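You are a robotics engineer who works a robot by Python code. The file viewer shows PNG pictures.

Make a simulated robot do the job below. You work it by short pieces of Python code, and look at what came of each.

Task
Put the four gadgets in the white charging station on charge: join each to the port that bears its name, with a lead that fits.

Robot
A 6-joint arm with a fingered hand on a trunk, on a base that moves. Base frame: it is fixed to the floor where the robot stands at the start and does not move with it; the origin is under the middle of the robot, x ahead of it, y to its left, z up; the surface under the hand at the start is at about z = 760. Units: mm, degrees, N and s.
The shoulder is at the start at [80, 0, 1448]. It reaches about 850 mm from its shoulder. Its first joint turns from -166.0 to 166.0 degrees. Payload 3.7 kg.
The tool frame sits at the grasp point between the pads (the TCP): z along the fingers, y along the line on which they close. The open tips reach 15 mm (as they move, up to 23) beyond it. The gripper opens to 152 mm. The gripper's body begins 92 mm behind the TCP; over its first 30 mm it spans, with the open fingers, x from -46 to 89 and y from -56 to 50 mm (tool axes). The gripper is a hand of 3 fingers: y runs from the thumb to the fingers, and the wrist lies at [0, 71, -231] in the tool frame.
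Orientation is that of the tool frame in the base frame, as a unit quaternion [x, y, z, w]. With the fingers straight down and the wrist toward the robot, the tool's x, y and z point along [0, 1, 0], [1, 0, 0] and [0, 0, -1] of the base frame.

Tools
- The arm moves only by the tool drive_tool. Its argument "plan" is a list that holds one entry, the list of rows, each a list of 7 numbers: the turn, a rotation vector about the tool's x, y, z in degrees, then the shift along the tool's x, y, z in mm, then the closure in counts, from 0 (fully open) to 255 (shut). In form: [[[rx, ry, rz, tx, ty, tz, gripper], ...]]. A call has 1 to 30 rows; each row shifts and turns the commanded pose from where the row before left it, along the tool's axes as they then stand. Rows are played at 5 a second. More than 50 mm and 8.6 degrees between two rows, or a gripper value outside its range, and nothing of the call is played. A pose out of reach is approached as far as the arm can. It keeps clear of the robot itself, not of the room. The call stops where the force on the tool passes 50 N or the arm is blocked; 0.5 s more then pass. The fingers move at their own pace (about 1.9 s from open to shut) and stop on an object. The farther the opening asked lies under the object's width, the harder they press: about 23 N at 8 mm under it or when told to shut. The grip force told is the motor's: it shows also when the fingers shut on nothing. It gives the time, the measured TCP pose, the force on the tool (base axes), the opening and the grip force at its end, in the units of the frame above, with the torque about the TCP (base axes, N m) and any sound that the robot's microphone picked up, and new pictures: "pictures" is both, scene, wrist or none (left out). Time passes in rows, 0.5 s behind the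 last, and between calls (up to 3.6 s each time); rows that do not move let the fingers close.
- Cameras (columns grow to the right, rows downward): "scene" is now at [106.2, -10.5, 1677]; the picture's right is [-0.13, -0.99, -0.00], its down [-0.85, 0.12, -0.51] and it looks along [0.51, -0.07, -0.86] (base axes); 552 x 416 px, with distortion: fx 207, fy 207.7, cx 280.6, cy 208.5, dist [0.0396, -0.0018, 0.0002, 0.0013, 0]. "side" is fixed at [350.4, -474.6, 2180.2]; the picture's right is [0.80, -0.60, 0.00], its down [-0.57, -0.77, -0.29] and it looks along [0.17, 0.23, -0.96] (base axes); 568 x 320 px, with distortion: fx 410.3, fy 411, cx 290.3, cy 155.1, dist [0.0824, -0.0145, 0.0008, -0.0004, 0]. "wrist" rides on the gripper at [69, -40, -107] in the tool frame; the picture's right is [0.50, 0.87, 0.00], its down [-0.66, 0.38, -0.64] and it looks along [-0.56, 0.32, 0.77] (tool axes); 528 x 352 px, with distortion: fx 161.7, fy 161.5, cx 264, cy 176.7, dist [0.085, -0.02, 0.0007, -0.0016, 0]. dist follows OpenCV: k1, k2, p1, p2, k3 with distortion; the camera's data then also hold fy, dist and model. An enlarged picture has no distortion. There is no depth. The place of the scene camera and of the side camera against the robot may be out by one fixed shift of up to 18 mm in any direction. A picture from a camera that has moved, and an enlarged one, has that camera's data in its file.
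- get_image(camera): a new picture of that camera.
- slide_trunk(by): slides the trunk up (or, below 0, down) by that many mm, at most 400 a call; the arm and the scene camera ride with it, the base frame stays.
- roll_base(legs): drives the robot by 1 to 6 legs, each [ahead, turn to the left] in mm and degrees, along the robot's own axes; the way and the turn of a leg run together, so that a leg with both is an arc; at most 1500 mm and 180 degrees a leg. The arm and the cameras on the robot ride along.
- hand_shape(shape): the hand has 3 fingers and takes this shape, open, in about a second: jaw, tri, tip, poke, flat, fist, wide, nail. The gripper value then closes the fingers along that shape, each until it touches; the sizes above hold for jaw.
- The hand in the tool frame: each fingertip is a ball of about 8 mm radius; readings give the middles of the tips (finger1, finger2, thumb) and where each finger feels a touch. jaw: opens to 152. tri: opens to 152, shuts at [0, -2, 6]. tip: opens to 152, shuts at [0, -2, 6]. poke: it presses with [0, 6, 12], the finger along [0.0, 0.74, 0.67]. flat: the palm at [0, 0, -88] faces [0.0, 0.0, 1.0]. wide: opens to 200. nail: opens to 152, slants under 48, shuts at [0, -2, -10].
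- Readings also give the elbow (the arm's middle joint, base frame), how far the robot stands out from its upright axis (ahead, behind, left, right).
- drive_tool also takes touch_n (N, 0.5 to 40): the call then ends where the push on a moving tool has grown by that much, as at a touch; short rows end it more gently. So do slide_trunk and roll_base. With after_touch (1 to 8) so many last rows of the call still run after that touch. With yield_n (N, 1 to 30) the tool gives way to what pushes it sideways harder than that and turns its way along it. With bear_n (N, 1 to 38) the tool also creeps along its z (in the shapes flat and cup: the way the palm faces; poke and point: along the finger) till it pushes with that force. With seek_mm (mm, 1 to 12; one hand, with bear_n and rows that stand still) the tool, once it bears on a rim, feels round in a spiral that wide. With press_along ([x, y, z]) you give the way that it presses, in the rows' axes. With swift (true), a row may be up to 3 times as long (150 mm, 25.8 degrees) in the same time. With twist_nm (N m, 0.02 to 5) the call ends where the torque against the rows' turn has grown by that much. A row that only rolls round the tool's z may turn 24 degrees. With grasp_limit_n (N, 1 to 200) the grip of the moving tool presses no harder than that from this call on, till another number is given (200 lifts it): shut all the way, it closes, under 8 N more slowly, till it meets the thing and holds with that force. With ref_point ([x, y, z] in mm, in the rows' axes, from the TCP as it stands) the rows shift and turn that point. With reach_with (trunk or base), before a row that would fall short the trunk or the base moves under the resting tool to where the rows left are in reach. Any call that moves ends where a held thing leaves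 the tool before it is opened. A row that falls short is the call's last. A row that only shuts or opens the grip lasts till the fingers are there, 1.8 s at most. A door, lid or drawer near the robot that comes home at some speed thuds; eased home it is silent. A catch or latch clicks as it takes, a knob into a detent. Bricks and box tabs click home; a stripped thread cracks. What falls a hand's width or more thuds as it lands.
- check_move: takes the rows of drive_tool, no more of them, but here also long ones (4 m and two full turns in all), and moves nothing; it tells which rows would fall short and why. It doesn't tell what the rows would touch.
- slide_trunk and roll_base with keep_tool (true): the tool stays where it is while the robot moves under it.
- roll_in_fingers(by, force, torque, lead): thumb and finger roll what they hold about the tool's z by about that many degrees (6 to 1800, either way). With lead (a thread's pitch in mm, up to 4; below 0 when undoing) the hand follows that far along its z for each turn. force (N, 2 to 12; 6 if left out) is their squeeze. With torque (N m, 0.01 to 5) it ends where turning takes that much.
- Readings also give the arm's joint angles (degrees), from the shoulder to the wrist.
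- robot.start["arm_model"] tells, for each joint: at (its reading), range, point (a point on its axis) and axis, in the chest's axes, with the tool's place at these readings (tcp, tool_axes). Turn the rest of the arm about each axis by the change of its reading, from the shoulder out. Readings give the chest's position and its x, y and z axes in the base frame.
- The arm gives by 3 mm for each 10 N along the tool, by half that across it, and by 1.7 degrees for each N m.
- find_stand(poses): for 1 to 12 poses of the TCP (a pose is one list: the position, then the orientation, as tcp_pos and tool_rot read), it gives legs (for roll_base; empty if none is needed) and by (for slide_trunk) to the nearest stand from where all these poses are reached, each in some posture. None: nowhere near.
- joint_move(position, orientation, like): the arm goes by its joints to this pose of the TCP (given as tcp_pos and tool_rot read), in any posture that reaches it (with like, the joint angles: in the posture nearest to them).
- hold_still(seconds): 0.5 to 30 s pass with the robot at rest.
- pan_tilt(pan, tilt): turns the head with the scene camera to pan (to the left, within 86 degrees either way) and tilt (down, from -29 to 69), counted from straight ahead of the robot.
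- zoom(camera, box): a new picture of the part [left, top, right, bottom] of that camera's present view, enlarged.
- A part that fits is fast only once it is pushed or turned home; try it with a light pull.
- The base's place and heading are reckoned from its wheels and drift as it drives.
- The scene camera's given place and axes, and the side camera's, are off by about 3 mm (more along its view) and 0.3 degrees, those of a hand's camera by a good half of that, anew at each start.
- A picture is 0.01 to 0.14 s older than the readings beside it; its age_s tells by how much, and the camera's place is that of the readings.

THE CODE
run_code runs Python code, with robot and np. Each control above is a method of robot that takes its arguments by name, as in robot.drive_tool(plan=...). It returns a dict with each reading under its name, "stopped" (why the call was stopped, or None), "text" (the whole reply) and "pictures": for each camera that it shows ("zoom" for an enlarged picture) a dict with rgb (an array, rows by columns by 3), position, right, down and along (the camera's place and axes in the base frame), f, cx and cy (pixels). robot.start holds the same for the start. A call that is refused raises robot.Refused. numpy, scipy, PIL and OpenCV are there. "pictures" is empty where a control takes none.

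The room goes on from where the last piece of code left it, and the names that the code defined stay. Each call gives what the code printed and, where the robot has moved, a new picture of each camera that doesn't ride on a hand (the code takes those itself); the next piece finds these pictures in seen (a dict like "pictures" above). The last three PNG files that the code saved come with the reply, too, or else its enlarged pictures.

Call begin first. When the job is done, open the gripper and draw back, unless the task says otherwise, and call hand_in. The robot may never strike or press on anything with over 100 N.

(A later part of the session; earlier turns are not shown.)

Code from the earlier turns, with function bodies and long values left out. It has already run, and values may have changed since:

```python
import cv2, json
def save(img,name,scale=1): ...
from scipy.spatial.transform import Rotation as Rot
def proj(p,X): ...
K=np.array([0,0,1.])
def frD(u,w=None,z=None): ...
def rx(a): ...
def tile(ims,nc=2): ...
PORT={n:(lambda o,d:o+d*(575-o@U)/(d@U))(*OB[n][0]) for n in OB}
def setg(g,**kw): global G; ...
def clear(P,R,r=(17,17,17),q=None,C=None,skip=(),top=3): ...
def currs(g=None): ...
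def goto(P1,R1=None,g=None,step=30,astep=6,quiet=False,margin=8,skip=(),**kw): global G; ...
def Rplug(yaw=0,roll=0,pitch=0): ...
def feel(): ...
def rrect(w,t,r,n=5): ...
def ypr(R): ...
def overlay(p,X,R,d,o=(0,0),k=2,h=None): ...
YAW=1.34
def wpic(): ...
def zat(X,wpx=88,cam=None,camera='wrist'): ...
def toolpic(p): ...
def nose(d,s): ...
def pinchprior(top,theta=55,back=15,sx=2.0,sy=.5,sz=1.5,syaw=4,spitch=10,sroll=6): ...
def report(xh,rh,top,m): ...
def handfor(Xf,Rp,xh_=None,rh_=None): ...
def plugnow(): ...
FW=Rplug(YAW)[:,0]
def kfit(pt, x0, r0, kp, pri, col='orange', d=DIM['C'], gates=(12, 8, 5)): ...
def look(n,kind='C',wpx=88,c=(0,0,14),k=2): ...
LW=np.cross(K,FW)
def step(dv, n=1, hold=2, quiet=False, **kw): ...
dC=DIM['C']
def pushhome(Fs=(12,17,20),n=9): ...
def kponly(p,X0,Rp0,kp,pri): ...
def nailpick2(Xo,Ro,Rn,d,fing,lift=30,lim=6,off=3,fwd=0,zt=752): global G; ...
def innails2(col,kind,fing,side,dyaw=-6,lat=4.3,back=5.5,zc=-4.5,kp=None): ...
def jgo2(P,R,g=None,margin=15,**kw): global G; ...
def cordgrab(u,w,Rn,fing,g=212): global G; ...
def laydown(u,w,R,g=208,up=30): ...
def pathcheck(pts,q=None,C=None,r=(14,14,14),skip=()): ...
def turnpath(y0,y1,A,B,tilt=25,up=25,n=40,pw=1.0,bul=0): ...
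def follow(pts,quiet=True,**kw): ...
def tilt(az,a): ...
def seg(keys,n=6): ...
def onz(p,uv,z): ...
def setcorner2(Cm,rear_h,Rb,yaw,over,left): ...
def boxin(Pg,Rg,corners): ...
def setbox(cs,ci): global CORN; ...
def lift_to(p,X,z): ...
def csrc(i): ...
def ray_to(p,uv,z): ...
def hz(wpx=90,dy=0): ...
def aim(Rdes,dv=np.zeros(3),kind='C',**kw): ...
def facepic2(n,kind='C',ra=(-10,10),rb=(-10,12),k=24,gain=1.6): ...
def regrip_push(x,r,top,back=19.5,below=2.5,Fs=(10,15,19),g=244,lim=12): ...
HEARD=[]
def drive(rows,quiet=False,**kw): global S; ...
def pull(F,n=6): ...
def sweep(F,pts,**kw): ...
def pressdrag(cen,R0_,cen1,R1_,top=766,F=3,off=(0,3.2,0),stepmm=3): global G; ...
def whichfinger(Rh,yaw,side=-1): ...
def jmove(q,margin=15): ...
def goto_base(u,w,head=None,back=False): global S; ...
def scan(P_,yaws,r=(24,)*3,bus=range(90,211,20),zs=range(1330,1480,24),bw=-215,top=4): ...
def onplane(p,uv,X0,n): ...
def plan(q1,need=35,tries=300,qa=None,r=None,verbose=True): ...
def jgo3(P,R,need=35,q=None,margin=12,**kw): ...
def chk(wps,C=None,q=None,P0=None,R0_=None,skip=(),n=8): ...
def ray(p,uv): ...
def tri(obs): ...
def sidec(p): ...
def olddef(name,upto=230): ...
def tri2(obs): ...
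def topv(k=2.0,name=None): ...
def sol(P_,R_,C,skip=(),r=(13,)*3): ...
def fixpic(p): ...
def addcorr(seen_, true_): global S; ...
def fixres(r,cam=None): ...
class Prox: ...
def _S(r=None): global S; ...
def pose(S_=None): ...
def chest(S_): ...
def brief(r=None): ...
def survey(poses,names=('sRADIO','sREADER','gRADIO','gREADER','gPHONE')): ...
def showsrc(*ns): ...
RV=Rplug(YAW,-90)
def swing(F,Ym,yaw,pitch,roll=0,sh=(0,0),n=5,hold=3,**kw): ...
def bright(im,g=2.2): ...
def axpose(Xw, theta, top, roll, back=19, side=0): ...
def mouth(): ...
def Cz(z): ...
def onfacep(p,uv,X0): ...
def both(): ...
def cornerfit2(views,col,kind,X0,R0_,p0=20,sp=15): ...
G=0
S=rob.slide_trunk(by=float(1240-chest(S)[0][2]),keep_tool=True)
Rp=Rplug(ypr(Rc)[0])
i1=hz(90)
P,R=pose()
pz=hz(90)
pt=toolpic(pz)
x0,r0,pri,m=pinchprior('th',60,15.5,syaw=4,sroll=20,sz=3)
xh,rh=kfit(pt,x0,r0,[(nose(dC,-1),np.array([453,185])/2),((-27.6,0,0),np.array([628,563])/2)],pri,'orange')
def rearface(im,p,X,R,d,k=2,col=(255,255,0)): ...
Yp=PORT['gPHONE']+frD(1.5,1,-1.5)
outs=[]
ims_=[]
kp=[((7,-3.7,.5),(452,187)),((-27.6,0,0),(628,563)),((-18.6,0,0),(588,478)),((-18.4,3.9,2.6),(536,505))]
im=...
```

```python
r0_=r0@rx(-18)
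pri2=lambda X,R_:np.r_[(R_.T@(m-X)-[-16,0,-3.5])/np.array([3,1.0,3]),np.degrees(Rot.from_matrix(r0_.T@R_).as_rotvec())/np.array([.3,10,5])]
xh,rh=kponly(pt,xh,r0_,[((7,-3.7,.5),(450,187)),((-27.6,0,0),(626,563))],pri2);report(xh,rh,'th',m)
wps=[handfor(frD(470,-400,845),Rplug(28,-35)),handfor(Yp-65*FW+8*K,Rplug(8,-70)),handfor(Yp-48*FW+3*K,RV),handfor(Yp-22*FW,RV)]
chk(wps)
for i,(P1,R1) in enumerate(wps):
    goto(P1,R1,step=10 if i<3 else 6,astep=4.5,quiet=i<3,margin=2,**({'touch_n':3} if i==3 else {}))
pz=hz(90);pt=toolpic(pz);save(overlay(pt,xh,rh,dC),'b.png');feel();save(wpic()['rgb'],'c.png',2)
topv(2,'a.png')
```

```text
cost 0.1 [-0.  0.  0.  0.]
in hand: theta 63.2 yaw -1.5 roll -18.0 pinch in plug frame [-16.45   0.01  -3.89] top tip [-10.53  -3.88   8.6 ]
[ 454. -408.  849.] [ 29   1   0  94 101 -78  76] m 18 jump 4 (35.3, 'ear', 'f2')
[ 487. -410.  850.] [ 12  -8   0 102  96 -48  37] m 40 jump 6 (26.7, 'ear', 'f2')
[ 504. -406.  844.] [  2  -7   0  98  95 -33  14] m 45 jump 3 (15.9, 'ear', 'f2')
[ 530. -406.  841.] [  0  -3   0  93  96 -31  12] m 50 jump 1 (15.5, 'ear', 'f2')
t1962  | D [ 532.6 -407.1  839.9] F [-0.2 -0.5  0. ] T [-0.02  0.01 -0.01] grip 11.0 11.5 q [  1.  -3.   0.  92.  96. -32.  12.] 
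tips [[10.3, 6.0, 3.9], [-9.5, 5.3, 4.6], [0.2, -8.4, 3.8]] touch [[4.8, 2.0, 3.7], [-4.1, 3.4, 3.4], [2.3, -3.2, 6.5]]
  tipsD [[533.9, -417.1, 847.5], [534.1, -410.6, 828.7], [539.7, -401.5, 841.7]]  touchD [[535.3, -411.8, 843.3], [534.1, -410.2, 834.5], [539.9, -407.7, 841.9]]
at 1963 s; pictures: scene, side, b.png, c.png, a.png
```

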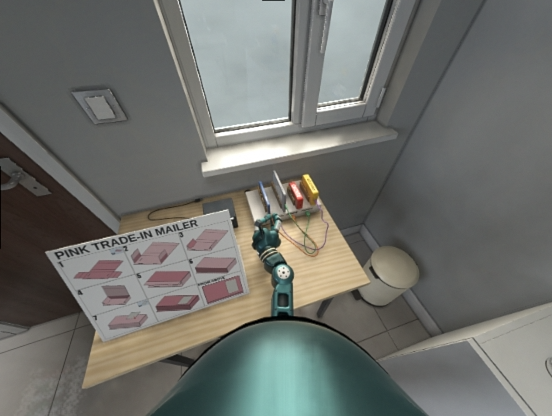

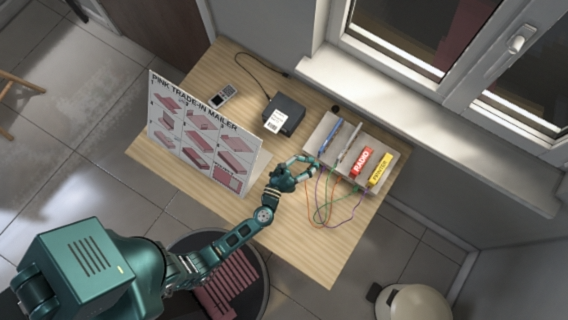

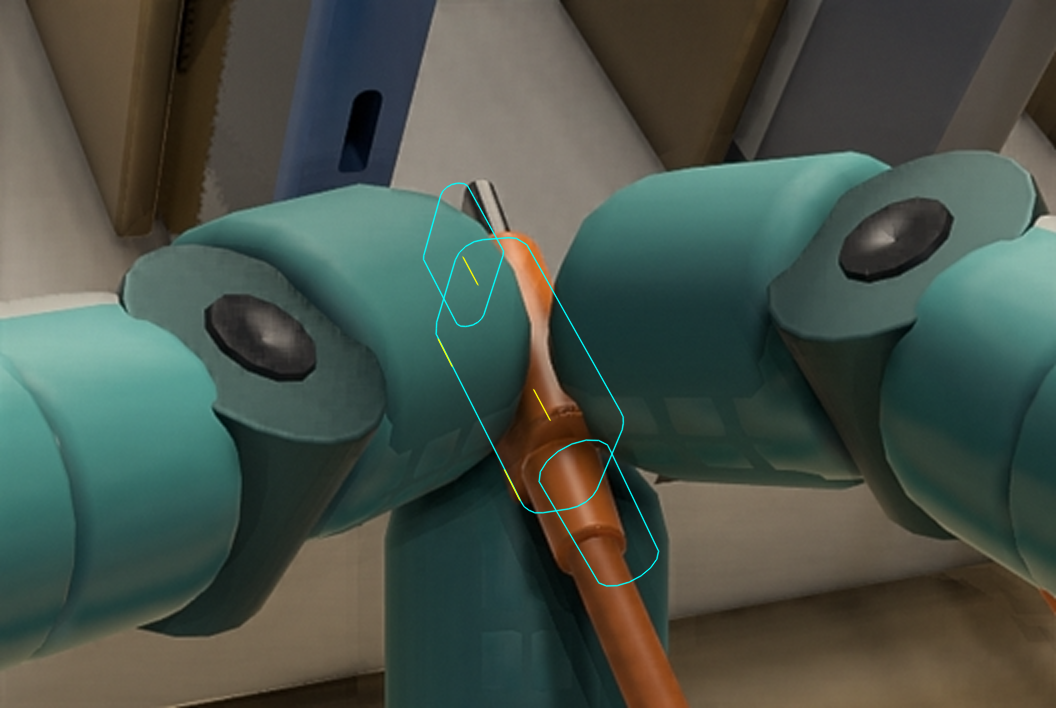

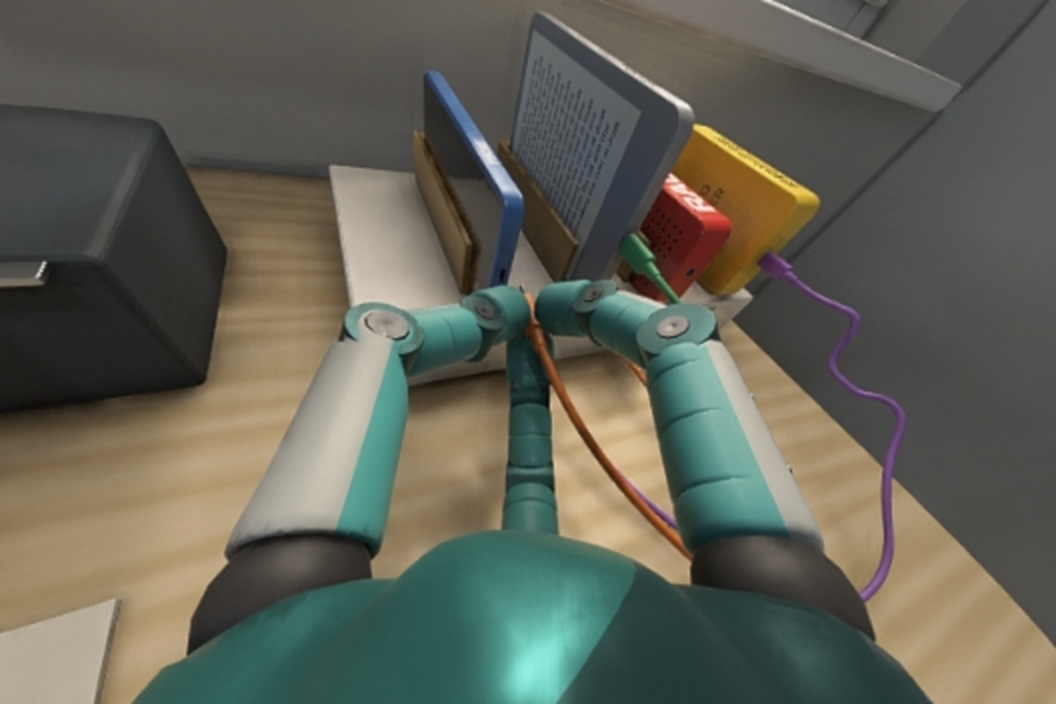

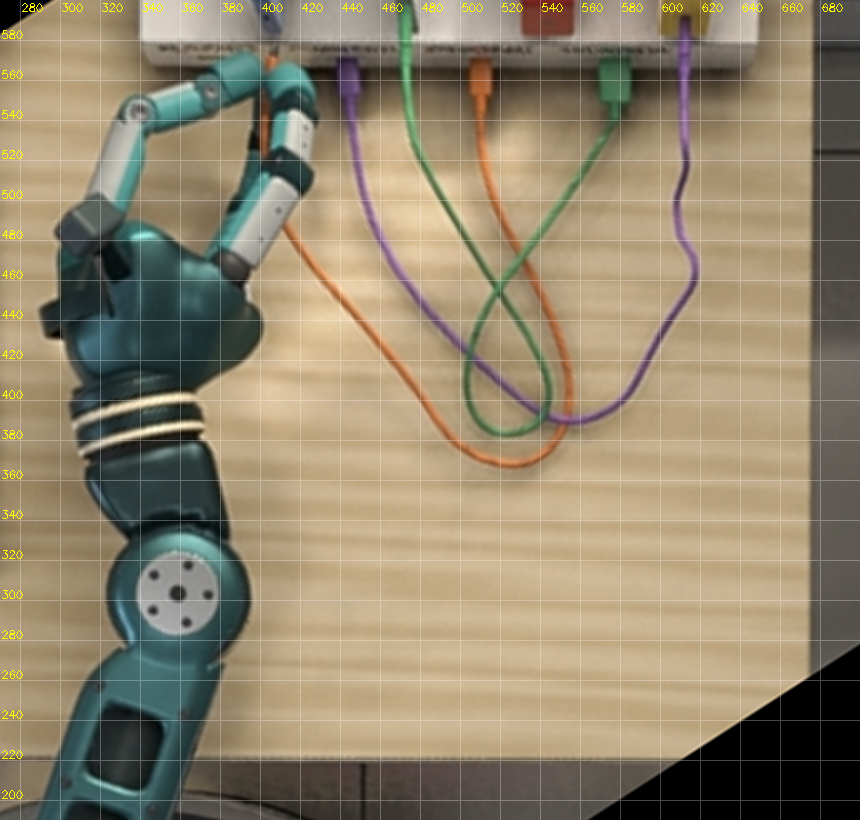

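```python
x0,r0,pri,m=pinchprior('th',70,16.5)
r0_=r0@rx(-18)
pri2=lambda X,R_:np.r_[(R_.T@(m-X)-[-16.5,0,-3.9])/np.array([3,1.0,3]),np.degrees(Rot.from_matrix(r0_.T@R_).as_rotvec())/np.array([.3,10,6])]
xh,rh=kponly(pt,xh,r0_,[((7,-3.7,.5),(476,184)),((-27.6,0,0),(593,551))],pri2);report(xh,rh,'th',m)
im=rearface(np.ascontiguousarray(overlay(pt,xh,rh,dC)),pt,xh,rh,dC)
save(tile([im[60:620,300:700],np.asarray(cv2.resize(pz['rgb'],None,fx=2,fy=2,interpolation=cv2.INTER_CUBIC))[60:620,300:700]]),'a.png',1.8)
p,Y,im=look('gPHONE')
sz=zat(PORT['gPHONE']-25*FW,40,camera='side');sz=sidec(sz)
Xp,Rp_=plugnow();save(overlay(sz,Xp,Rp_,dC),'c.png')
```

```text
cost 0.1 [-0.  0.  0. -0.]
in hand: theta 71.8 yaw -2.2 roll -18.4 pinch in plug frame [-16.66   0.01  -4.43] top tip [-12.7   -3.82   8.51]
port score 0.72 [ 568.6 -406.   838.9] port - nose tip (f,l,n) [10.7  6.   1.8] plug ypr [ -6.9  -2.2 -90.4]
at 1963 s; pictures: a.png, c.png
```

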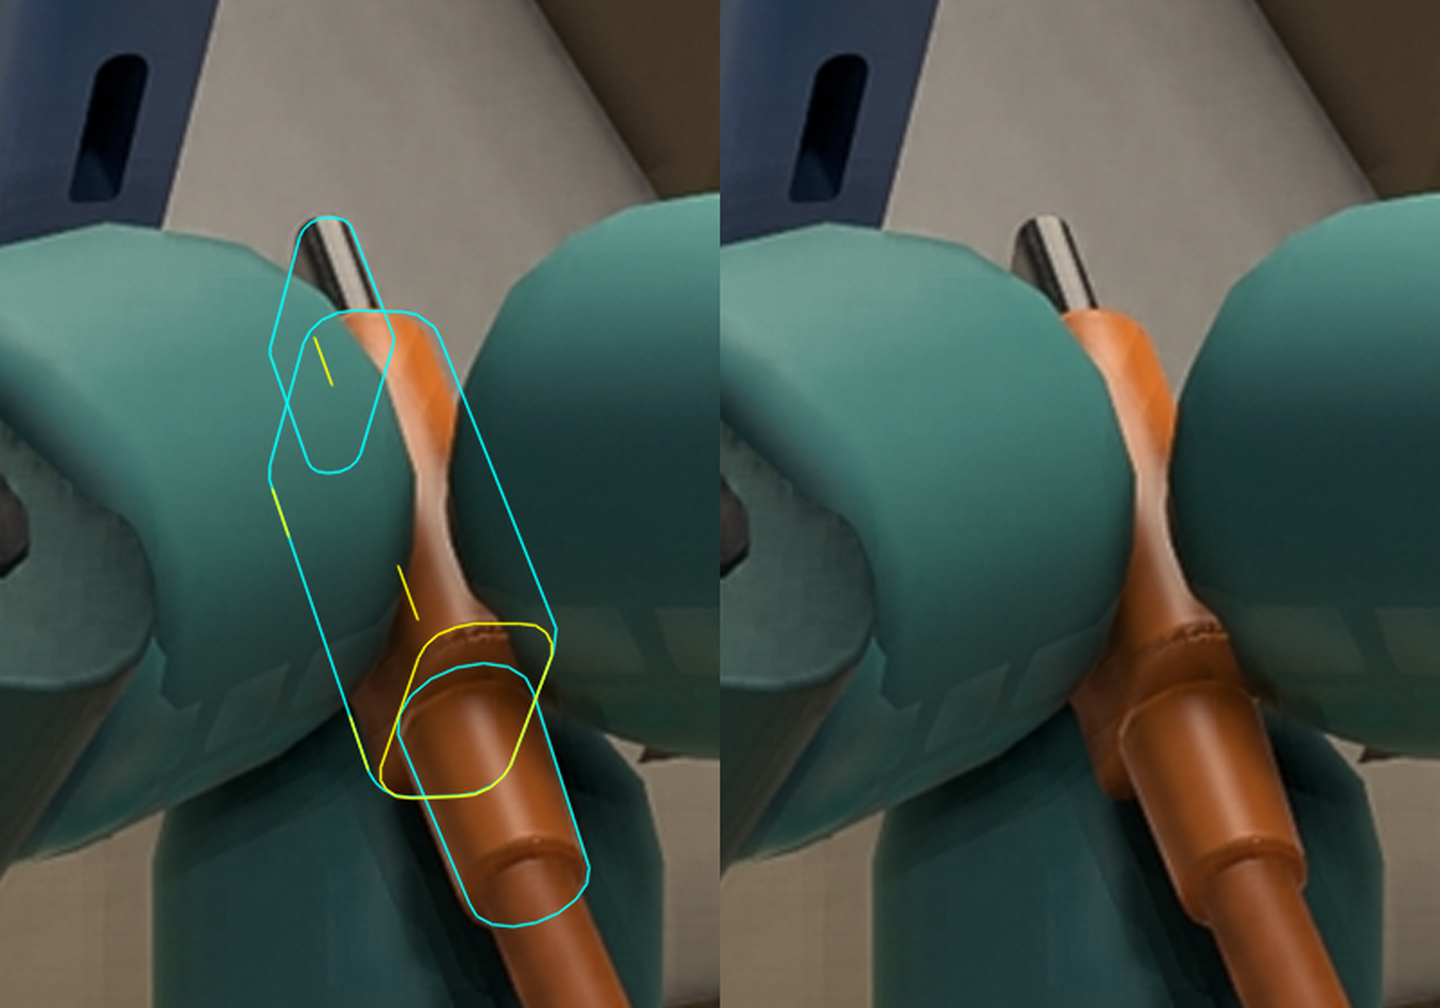

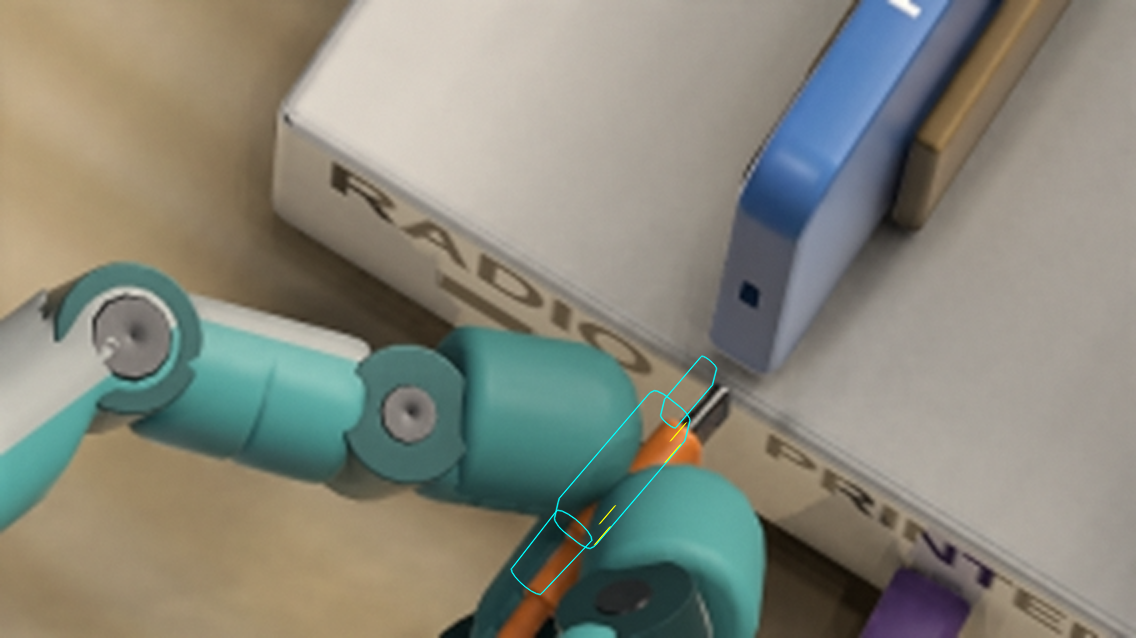

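```python
aim(RV,4.9*LW+5.5*FW+1.2*K,touch_n=3)
p,Y,im=look('gPHONE');save(im,'a.png')
pz_,im2=facepic2('gPHONE',gain=2.2);save(im2,'b.png');feel()
```

```text
port score 0.50 [ 568.6 -406.5  840.1] port - nose tip (f,l,n) [ 6.6 -0.2  1.1] plug ypr [  1.4   0.2 -90. ]
nose tip to face (model) 6.6
tips [[8.5, 4.5, 4.2], [-8.9, 4.5, 4.2], [0.2, -8.4, 3.8]] touch [[5.1, 1.2, 2.7], [-4.2, 3.8, 2.4], [1.9, -3.7, 5.3]]
  tipsD [[539.0, -412.9, 846.9], [538.3, -407.6, 830.3], [542.0, -398.5, 842.7]]  touchD [[538.4, -408.5, 844.8], [537.0, -407.9, 835.2], [542.2, -403.7, 842.8]]
at 1965 s; pictures: scene, side, a.png, b.png
```

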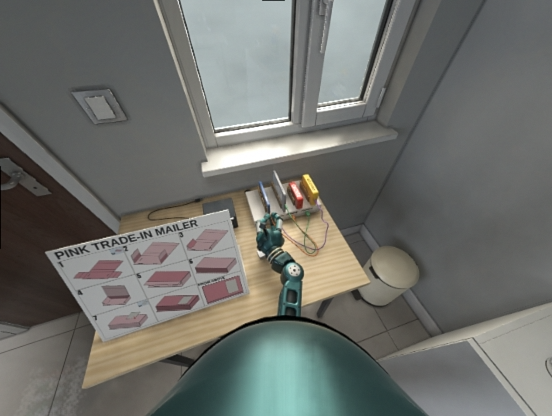

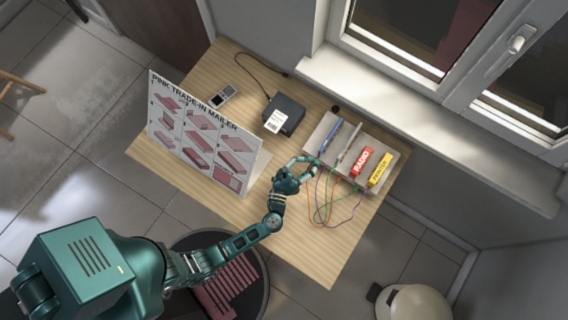

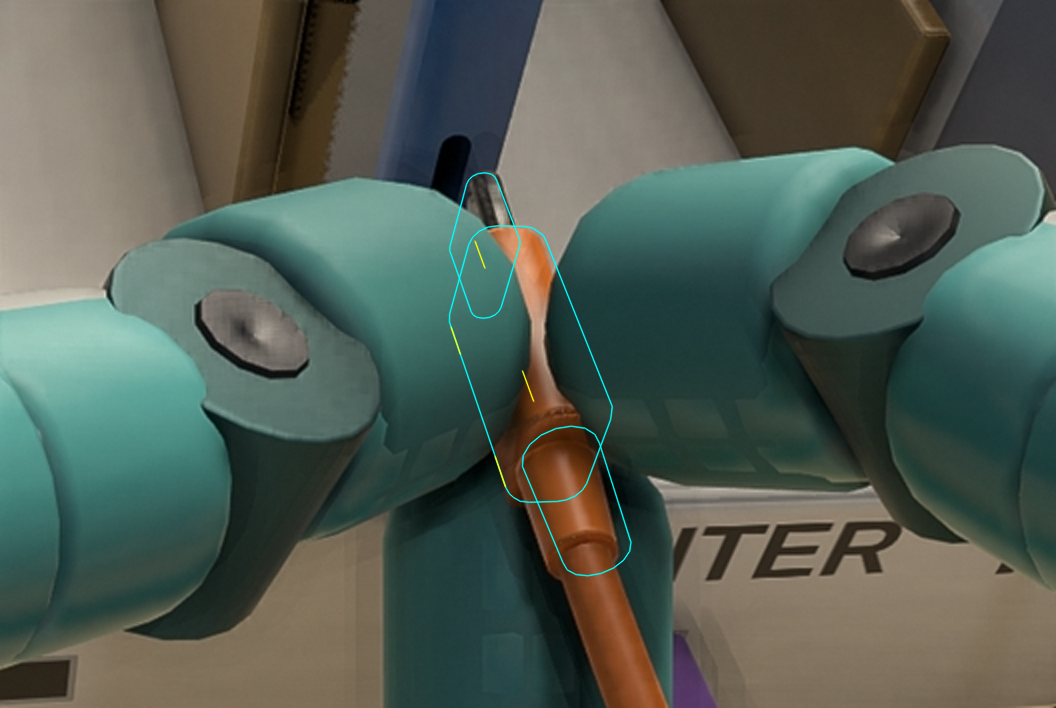

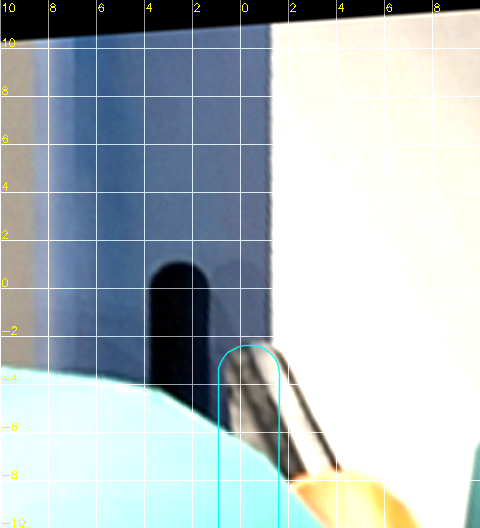

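```python
aim(Rplug(YAW+2,-90),-0.2*LW+3.5*FW-2.0*K,touch_n=2)
pz_,ia=facepic2('gPHONE',gain=2.0)
step(8*FW,16,0,touch_n=2)
pz_,ib=facepic2('gPHONE',gain=2.0);save(tile([ia,ib]),'b.png');save(pz_['rgb'],'a.png',2);feel()
```

```text
nose tip to face (model) 3.0
t1970 STOP: stopped in row 16: the force on the tool changed by as much as was ask | D [ 544.5 -407.3  838.2] F [ 0.6 -0.1  0.4] T [ 0.   -0.02  0.01] grip 11.5 11.1 q [  8.   2.   0.  84. 100. -50.   8.] 
nose tip to face (model) -1.9
tips [[8.5, 4.5, 4.2], [-8.9, 4.5, 4.2], [0.2, -8.4, 3.8]] touch [[5.7, 2.2, 2.6], [-3.9, 2.6, 3.3], [1.9, -3.7, 5.0]]
  tipsD [[547.8, -415.0, 844.5], [546.9, -409.7, 827.9], [550.3, -400.5, 840.3]]  touchD [[546.7, -411.6, 842.7], [546.8, -409.3, 833.3], [550.3, -405.6, 840.4]]
at 1970 s; pictures: scene, side, b.png, a.png
```

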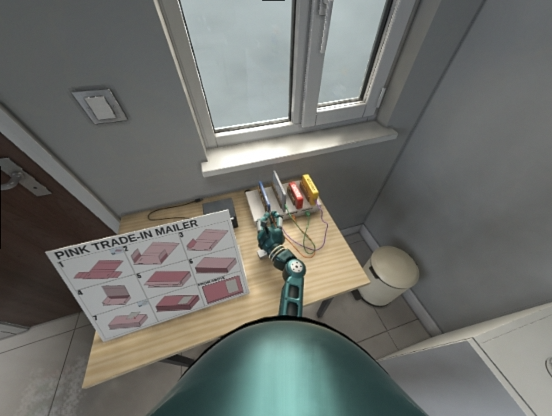

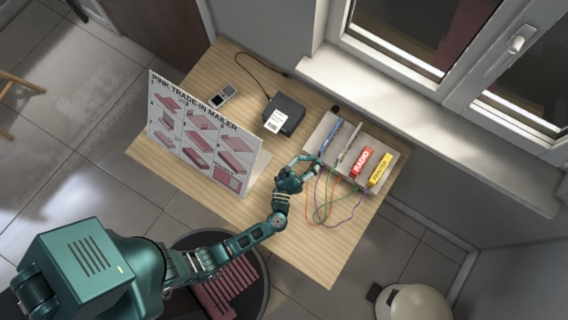

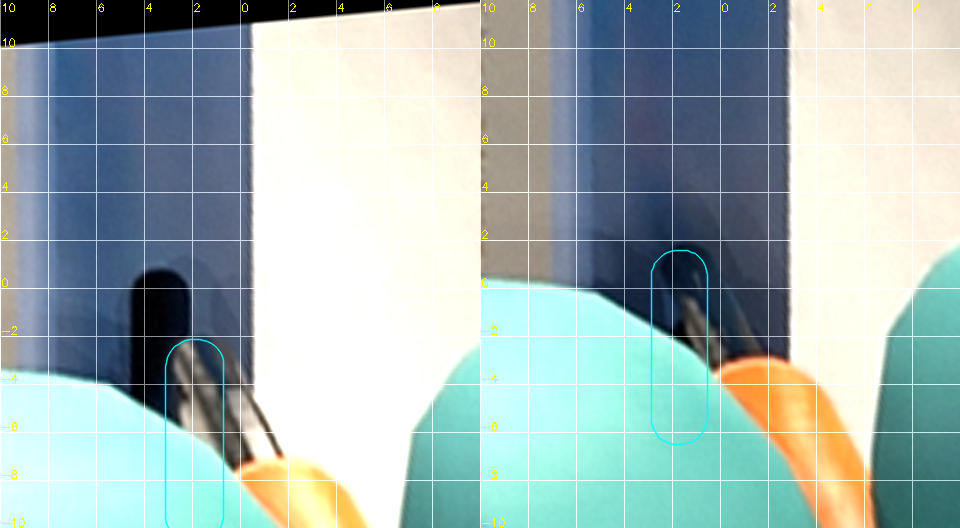

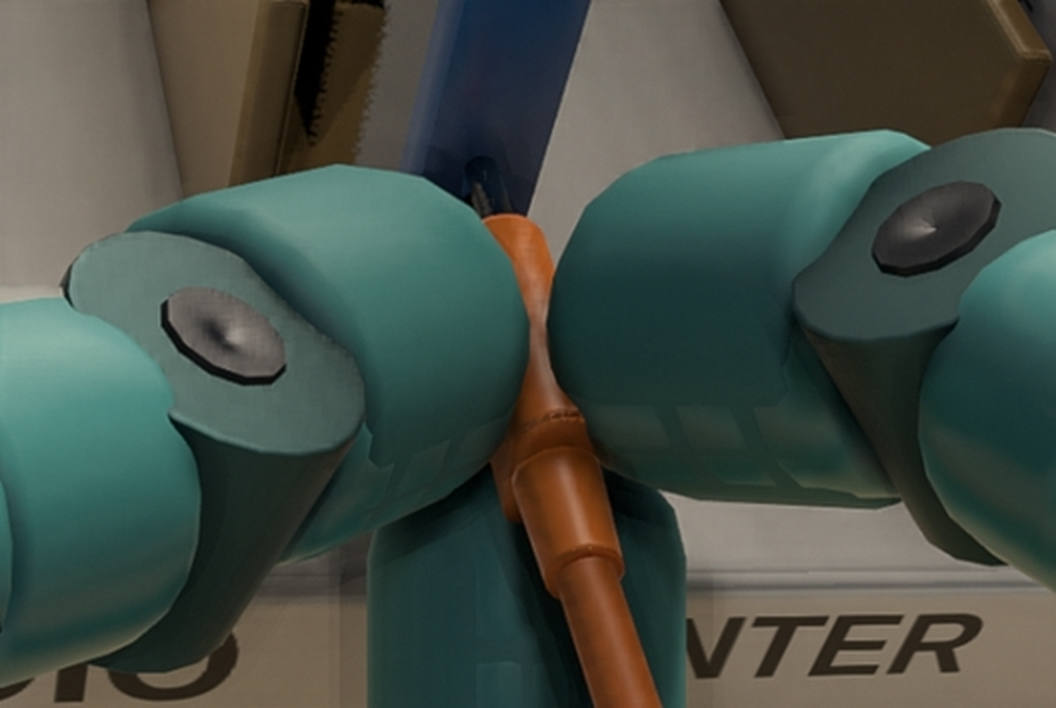

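```python
nh=len(HEARD)
sweep(5,[(0,0),(0,0),(-.2,0),(-.3,0),(-.3,0),(-.3,0)]);pz_,ia=facepic2('gPHONE',gain=2.2)
sweep(10,[(0,0),(-.2,0),(-.4,0),(-.4,.5),(-.4,0),(-.4,-.5),(-.4,0),(0,0),(-.8,0),(-.4,0),(-.4,0)],grasp_limit_n=12);pz_,ib=facepic2('gPHONE',gain=2.2)
save(tile([ia,ib]),'b.png');save(bright(pz_['rgb'],1.9),'a.png',2);feel()
sz=zat(PORT['gPHONE']-15*FW,40,camera='side');save(sz['rgb'],'c.png',2)
```

```text
t1972  | D [ 546.4 -406.3  837.3] F [-4.3  1.7 -1.4] T [ 0.01 -0.01  0.02] grip 11.0 10.7 q [  8.   2.   0.  84. 100. -50.   8.] mean F [-4.5  0.5 -0.4]
moved [ 2.   0.9 -0.9]
nose tip to face (model) -3.9
t1975  | D [ 546.6 -407.5  837.5] F [-9.1  0.9 -0.7] T [ 0.01 -0.03  0.  ] grip 12.4 11.3 q [  7.   2.   0.  83. 100. -50.   8.] mean F [-10.2   0.7  -0.6]
moved [ 0.2 -1.2  0.2]
nose tip to face (model) -4.1
tips [[8.5, 4.5, 4.2], [-8.9, 4.5, 4.2], [0.2, -8.3, 3.2]] touch [[6.1, 1.2, 3.7], [-4.0, 3.1, 3.0], [2.5, -3.2, 3.0]]
  tipsD [[549.9, -415.2, 843.8], [549.0, -409.9, 827.2], [551.9, -400.6, 839.6]]  touchD [[550.2, -411.3, 842.5], [548.5, -409.8, 832.4], [550.5, -406.0, 840.4]]
at 1975 s; pictures: scene, side, b.png, a.png, c.png
```

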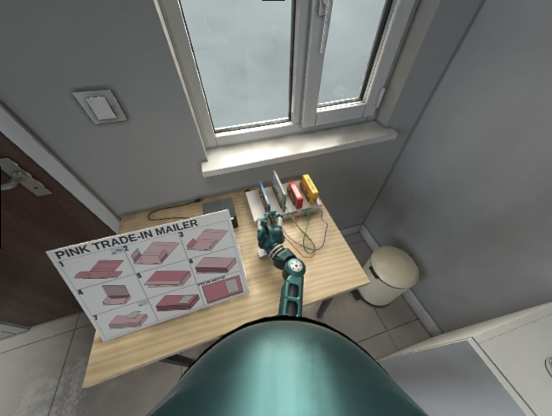

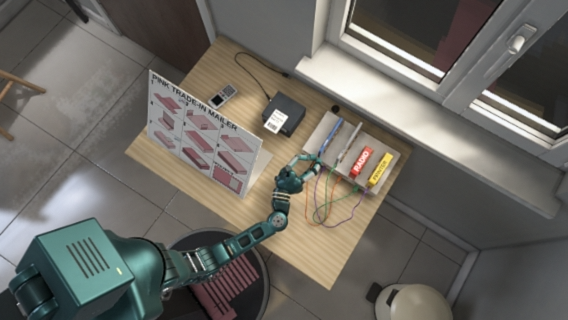

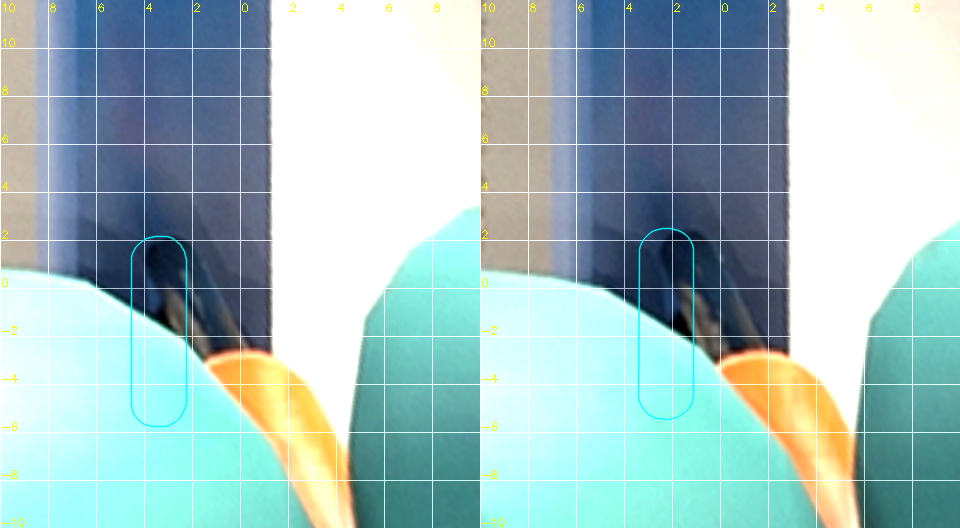

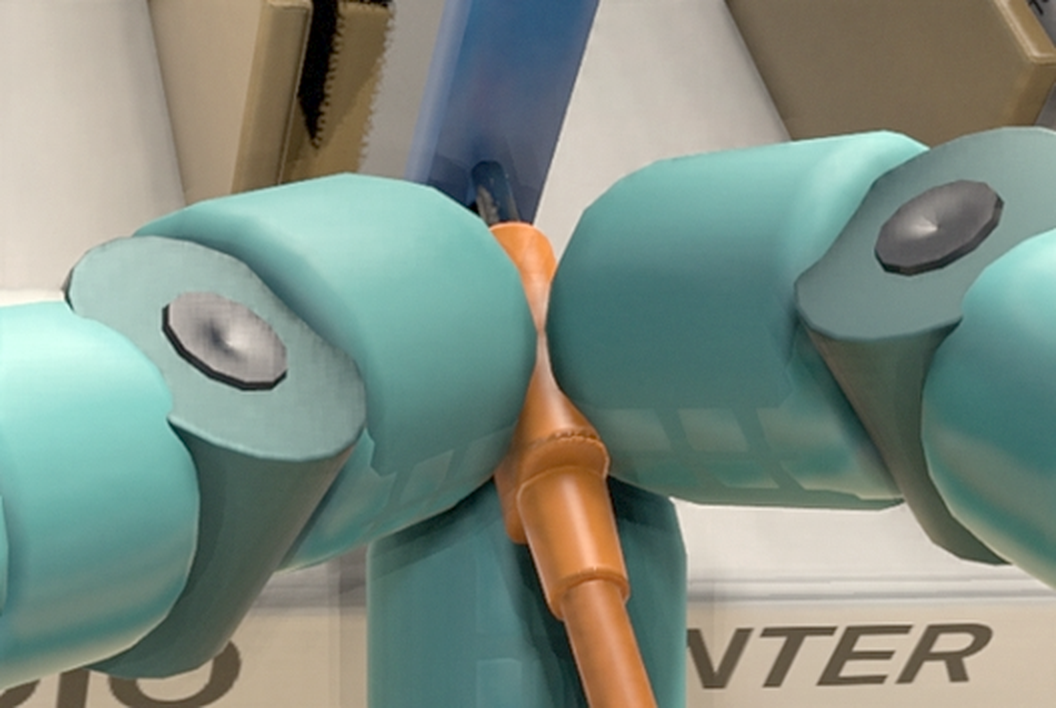

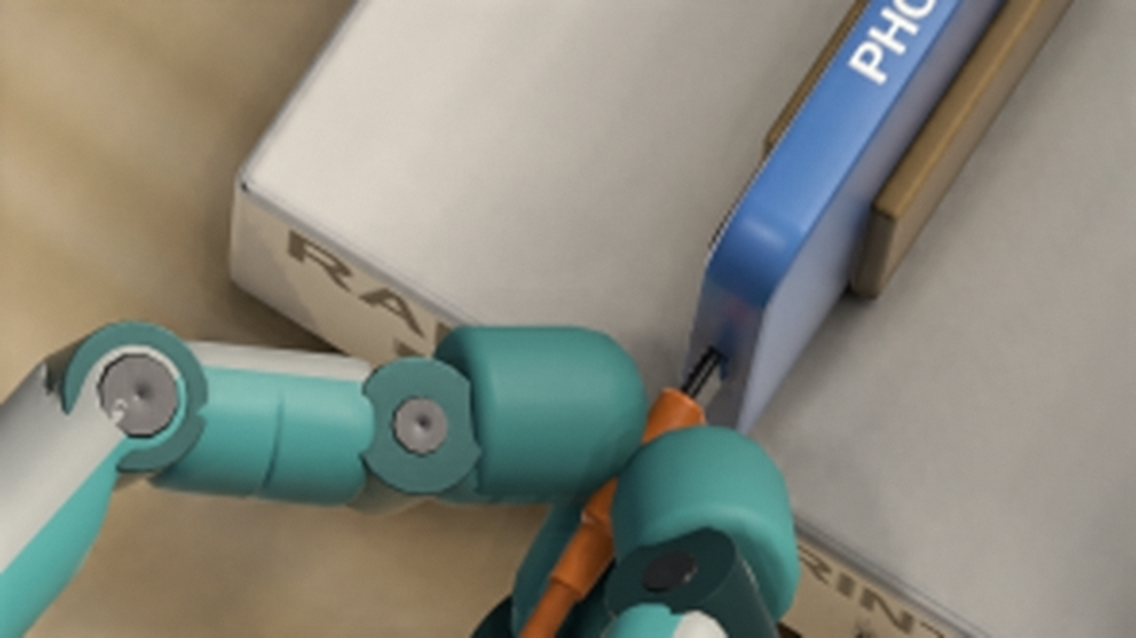

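```python
sweep(2,[(0,0)]*6)
pA=hz(80);PA,RA=pose()
step(-3.5*FW,3,3)
pB=hz(80);PB,RB=pose()
def crop4(p): return bright(cv2.resize(p['rgb'][30:150,190:310],None,fx=6,fy=6,interpolation=cv2.INTER_CUBIC),2.8)
save(tile([crop4(pA),crop4(pB)]),'a.png');save(pB['rgb'],'b.png',2)
```

```text
t1977  | D [ 546.3 -408.   838.8] F [-2.   0.4 -0.6] T [ 0.04 -0.    0.  ] grip 11.8 11.9 q [  8.   2.   0.  84. 100. -50.   8.] mean F [-3.8  0.6 -0.5]
moved [-0.3 -0.5  1.3]
t1979  | D [ 542.6 -409.3  838.2] F [ 0.2  0.2 -0.1] T [-0.02 -0.    0.01] grip 11.1 10.7 q [  8.   2.   0.  84. 100. -50.   8.] mean F [-0.1 -0.  -0.2]
at 1979 s; pictures: scene, side, a.png, b.png
```

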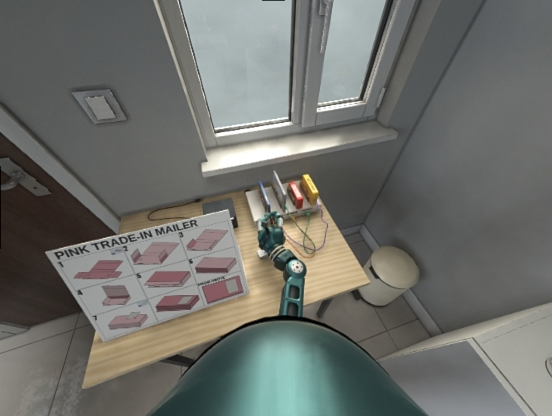

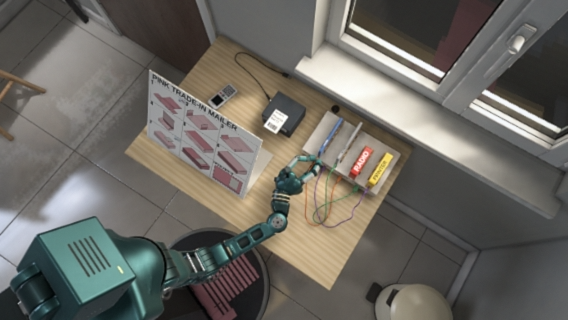

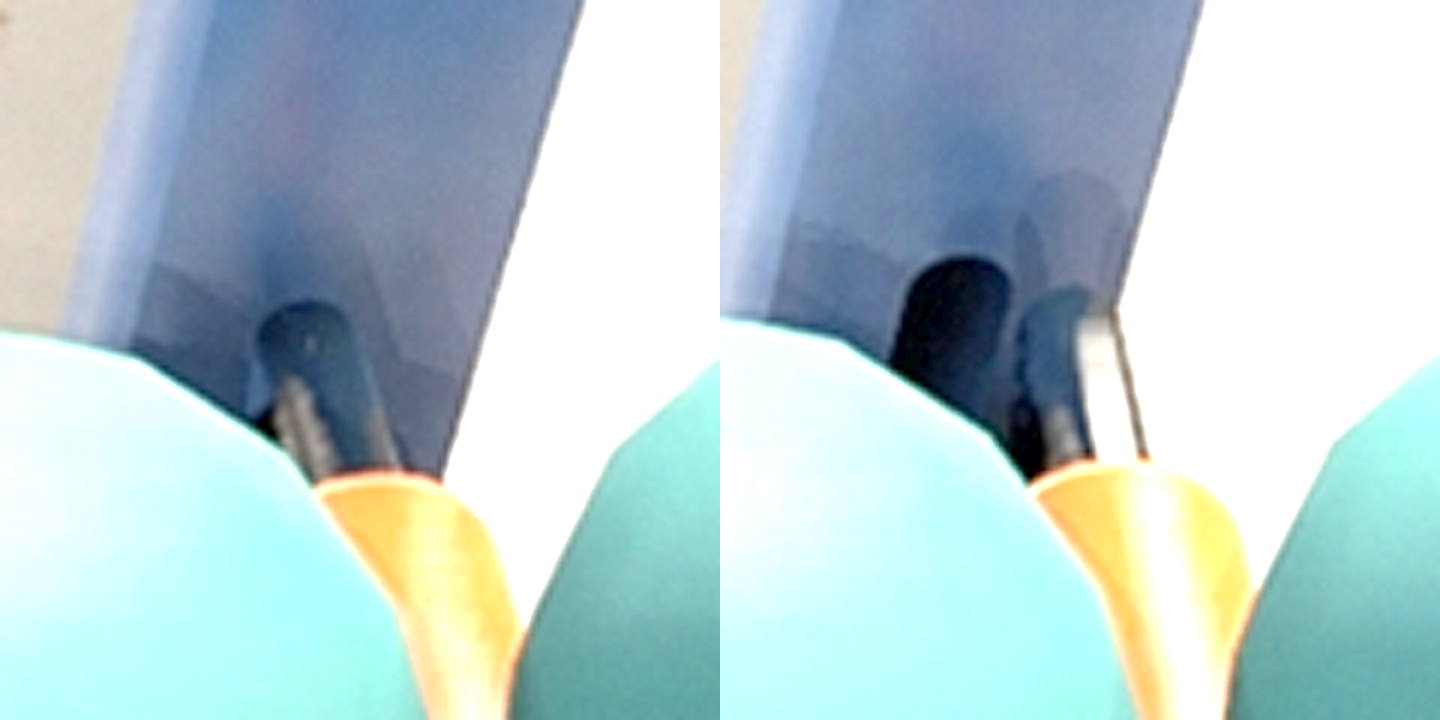

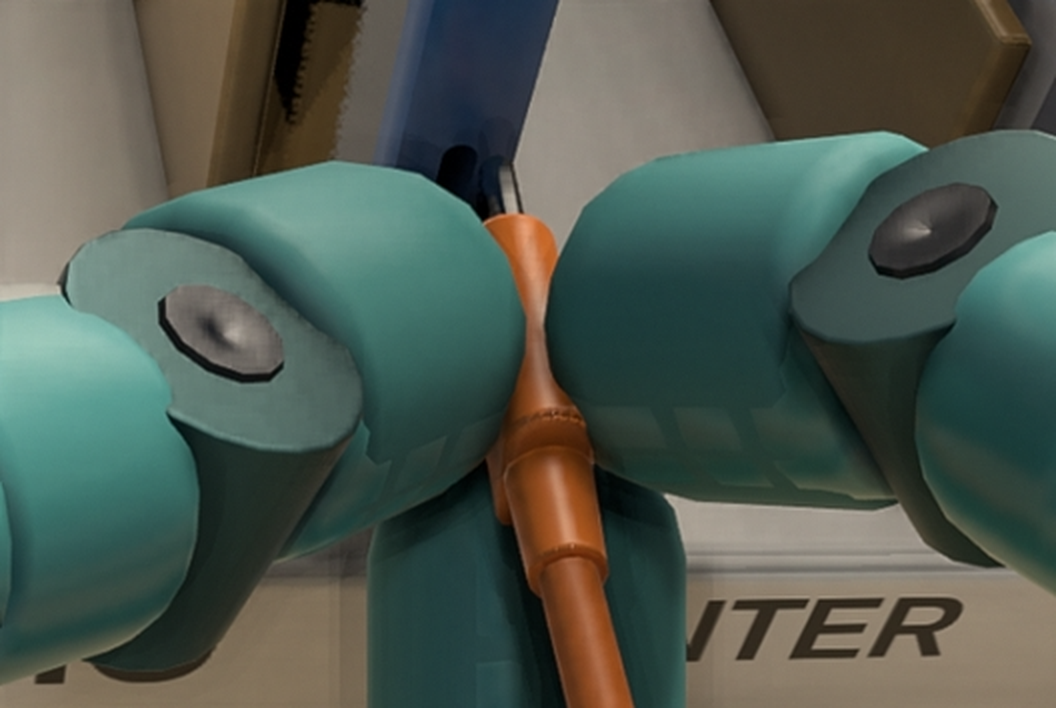

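```python
pt=toolpic(pB)
x0,r0,pri,m=pinchprior('th',76,16.5)
r0_=r0@rx(-19)
pri2=lambda X,R_:np.r_[(R_.T@(m-X)-[-16.5,0,-4.3])/np.array([3,1.0,3]),np.degrees(Rot.from_matrix(r0_.T@R_).as_rotvec())/np.array([.3,10,6])]
xh,rh=kponly(pt,xh,r0_,[((7,-3.7,.5),(493,160)),((-27.6,0,0),(570,571))],pri2);report(xh,rh,'th',m)
print(ypr(plugnow()[1]))
aim(Rplug(YAW+.5,-90),1.3*LW-0.9*K,touch_n=2,grasp_limit_n=10)
pB=hz(80);pt=toolpic(pB)
im=rearface(np.ascontiguousarray(overlay(pt,xh,rh,dC)),pt,xh,rh,dC)
pz_,ia=facepic2('gPHONE',gain=2.2)
save(im,'b.png');save(crop4(pB),'a.png');save(ia,'c.png')
```

```text
cost 0.2 [-0.  0.  0. -0.]
in hand: theta 77.4 yaw -4.5 roll -20.3 pinch in plug frame [-16.61   0.09  -3.76] top tip [-13.51  -4.72   9.14]
[ -2.85   0.59 -91.31]
nose tip to face (model) -0.8
at 1980 s; pictures: scene, side, b.png, a.png, c.png
```

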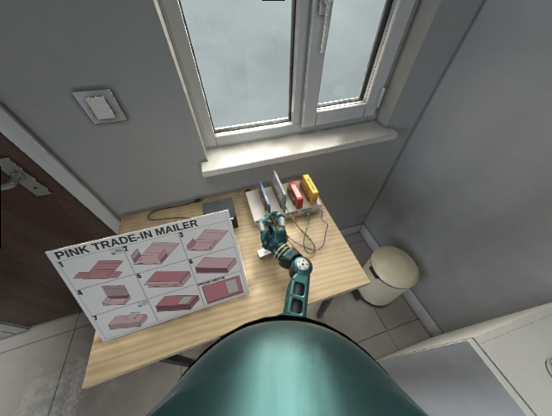

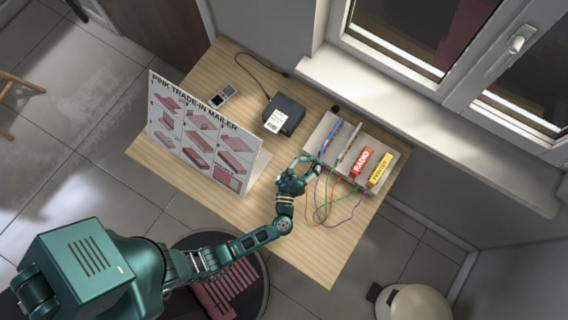

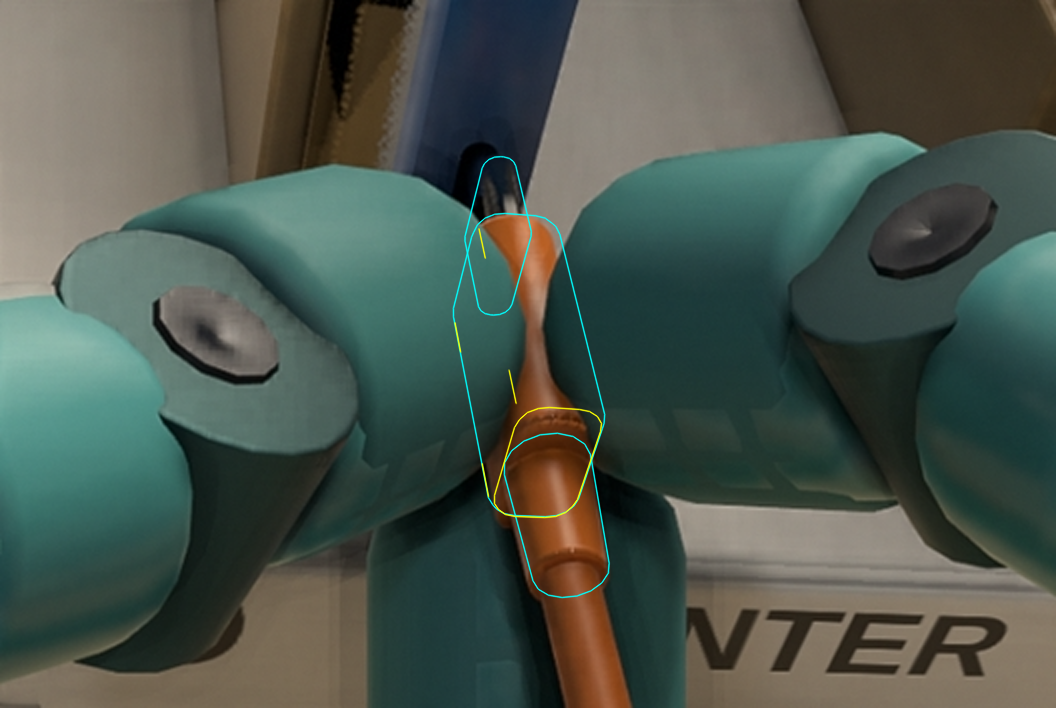

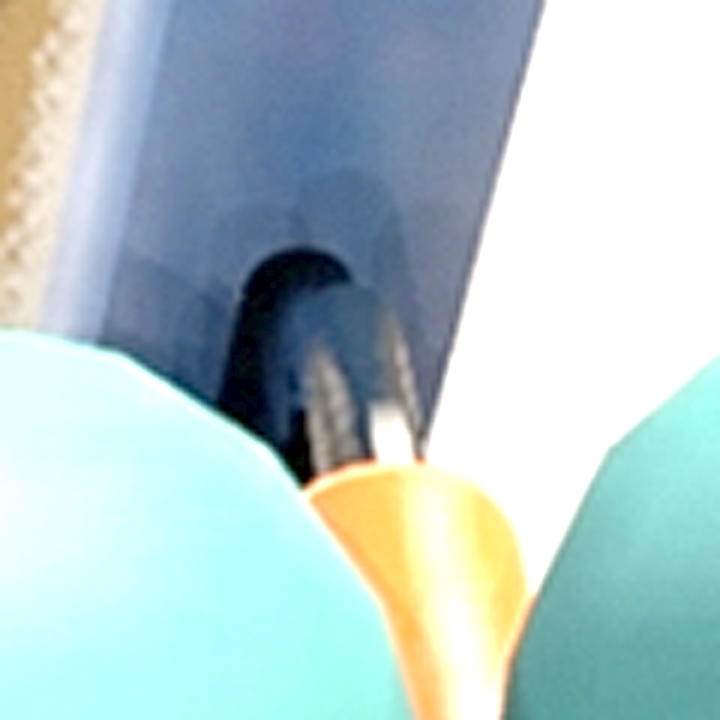

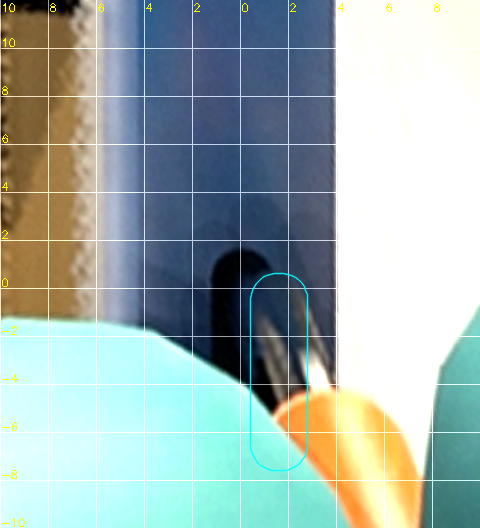

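```python
step(.65*LW-.35*K+1.0*FW,2,2,True)
p0_=hz(80)
step(7*FW,16,0,touch_n=2.5)
p1_=hz(80)
sweep(7,[(0,0)]*6);p2_=hz(80)
save(cv2.resize(tile([crop4(p0_),crop4(p1_),crop4(p2_)],3),None,fx=.75,fy=.75),'a.png');save(p2_['rgb'],'b.png',2);feel()
```

```text
t1984 STOP: stopped in row 8: the force on the tool changed by as much as was aske | D [ 545.7 -407.2  837.5] F [-0.4  0.5  0. ] T [ 0.05 -0.03  0.  ] grip 12.4 10.4 q [ 11.   4.   0.  82.  98. -57.  11.] 
t1986  | D [ 547.  -406.5  835.5] F [-7.1  0.6  0.7] T [ 0.02 -0.02 -0.02] grip 12.0 10.0 q [ 10.   4.   0.  82.  98. -57.  11.] mean F [-5.4 -0.1 -0. ]
moved [ 1.3  0.6 -2. ]
tips [[8.5, 4.5, 4.2], [-8.9, 4.5, 4.2], [0.7, -8.9, 3.0]] touch [[6.1, 1.1, 4.1], [-3.3, 3.0, 2.7], [2.2, -5.0, 4.5]]
  tipsD [[551.0, -414.1, 841.6], [549.4, -408.5, 825.2], [551.7, -398.9, 838.4]]  touchD [[551.3, -410.1, 840.3], [548.8, -408.7, 831.1], [552.5, -403.3, 838.4]]
at 1986 s; pictures: scene, side, a.png, b.png
```

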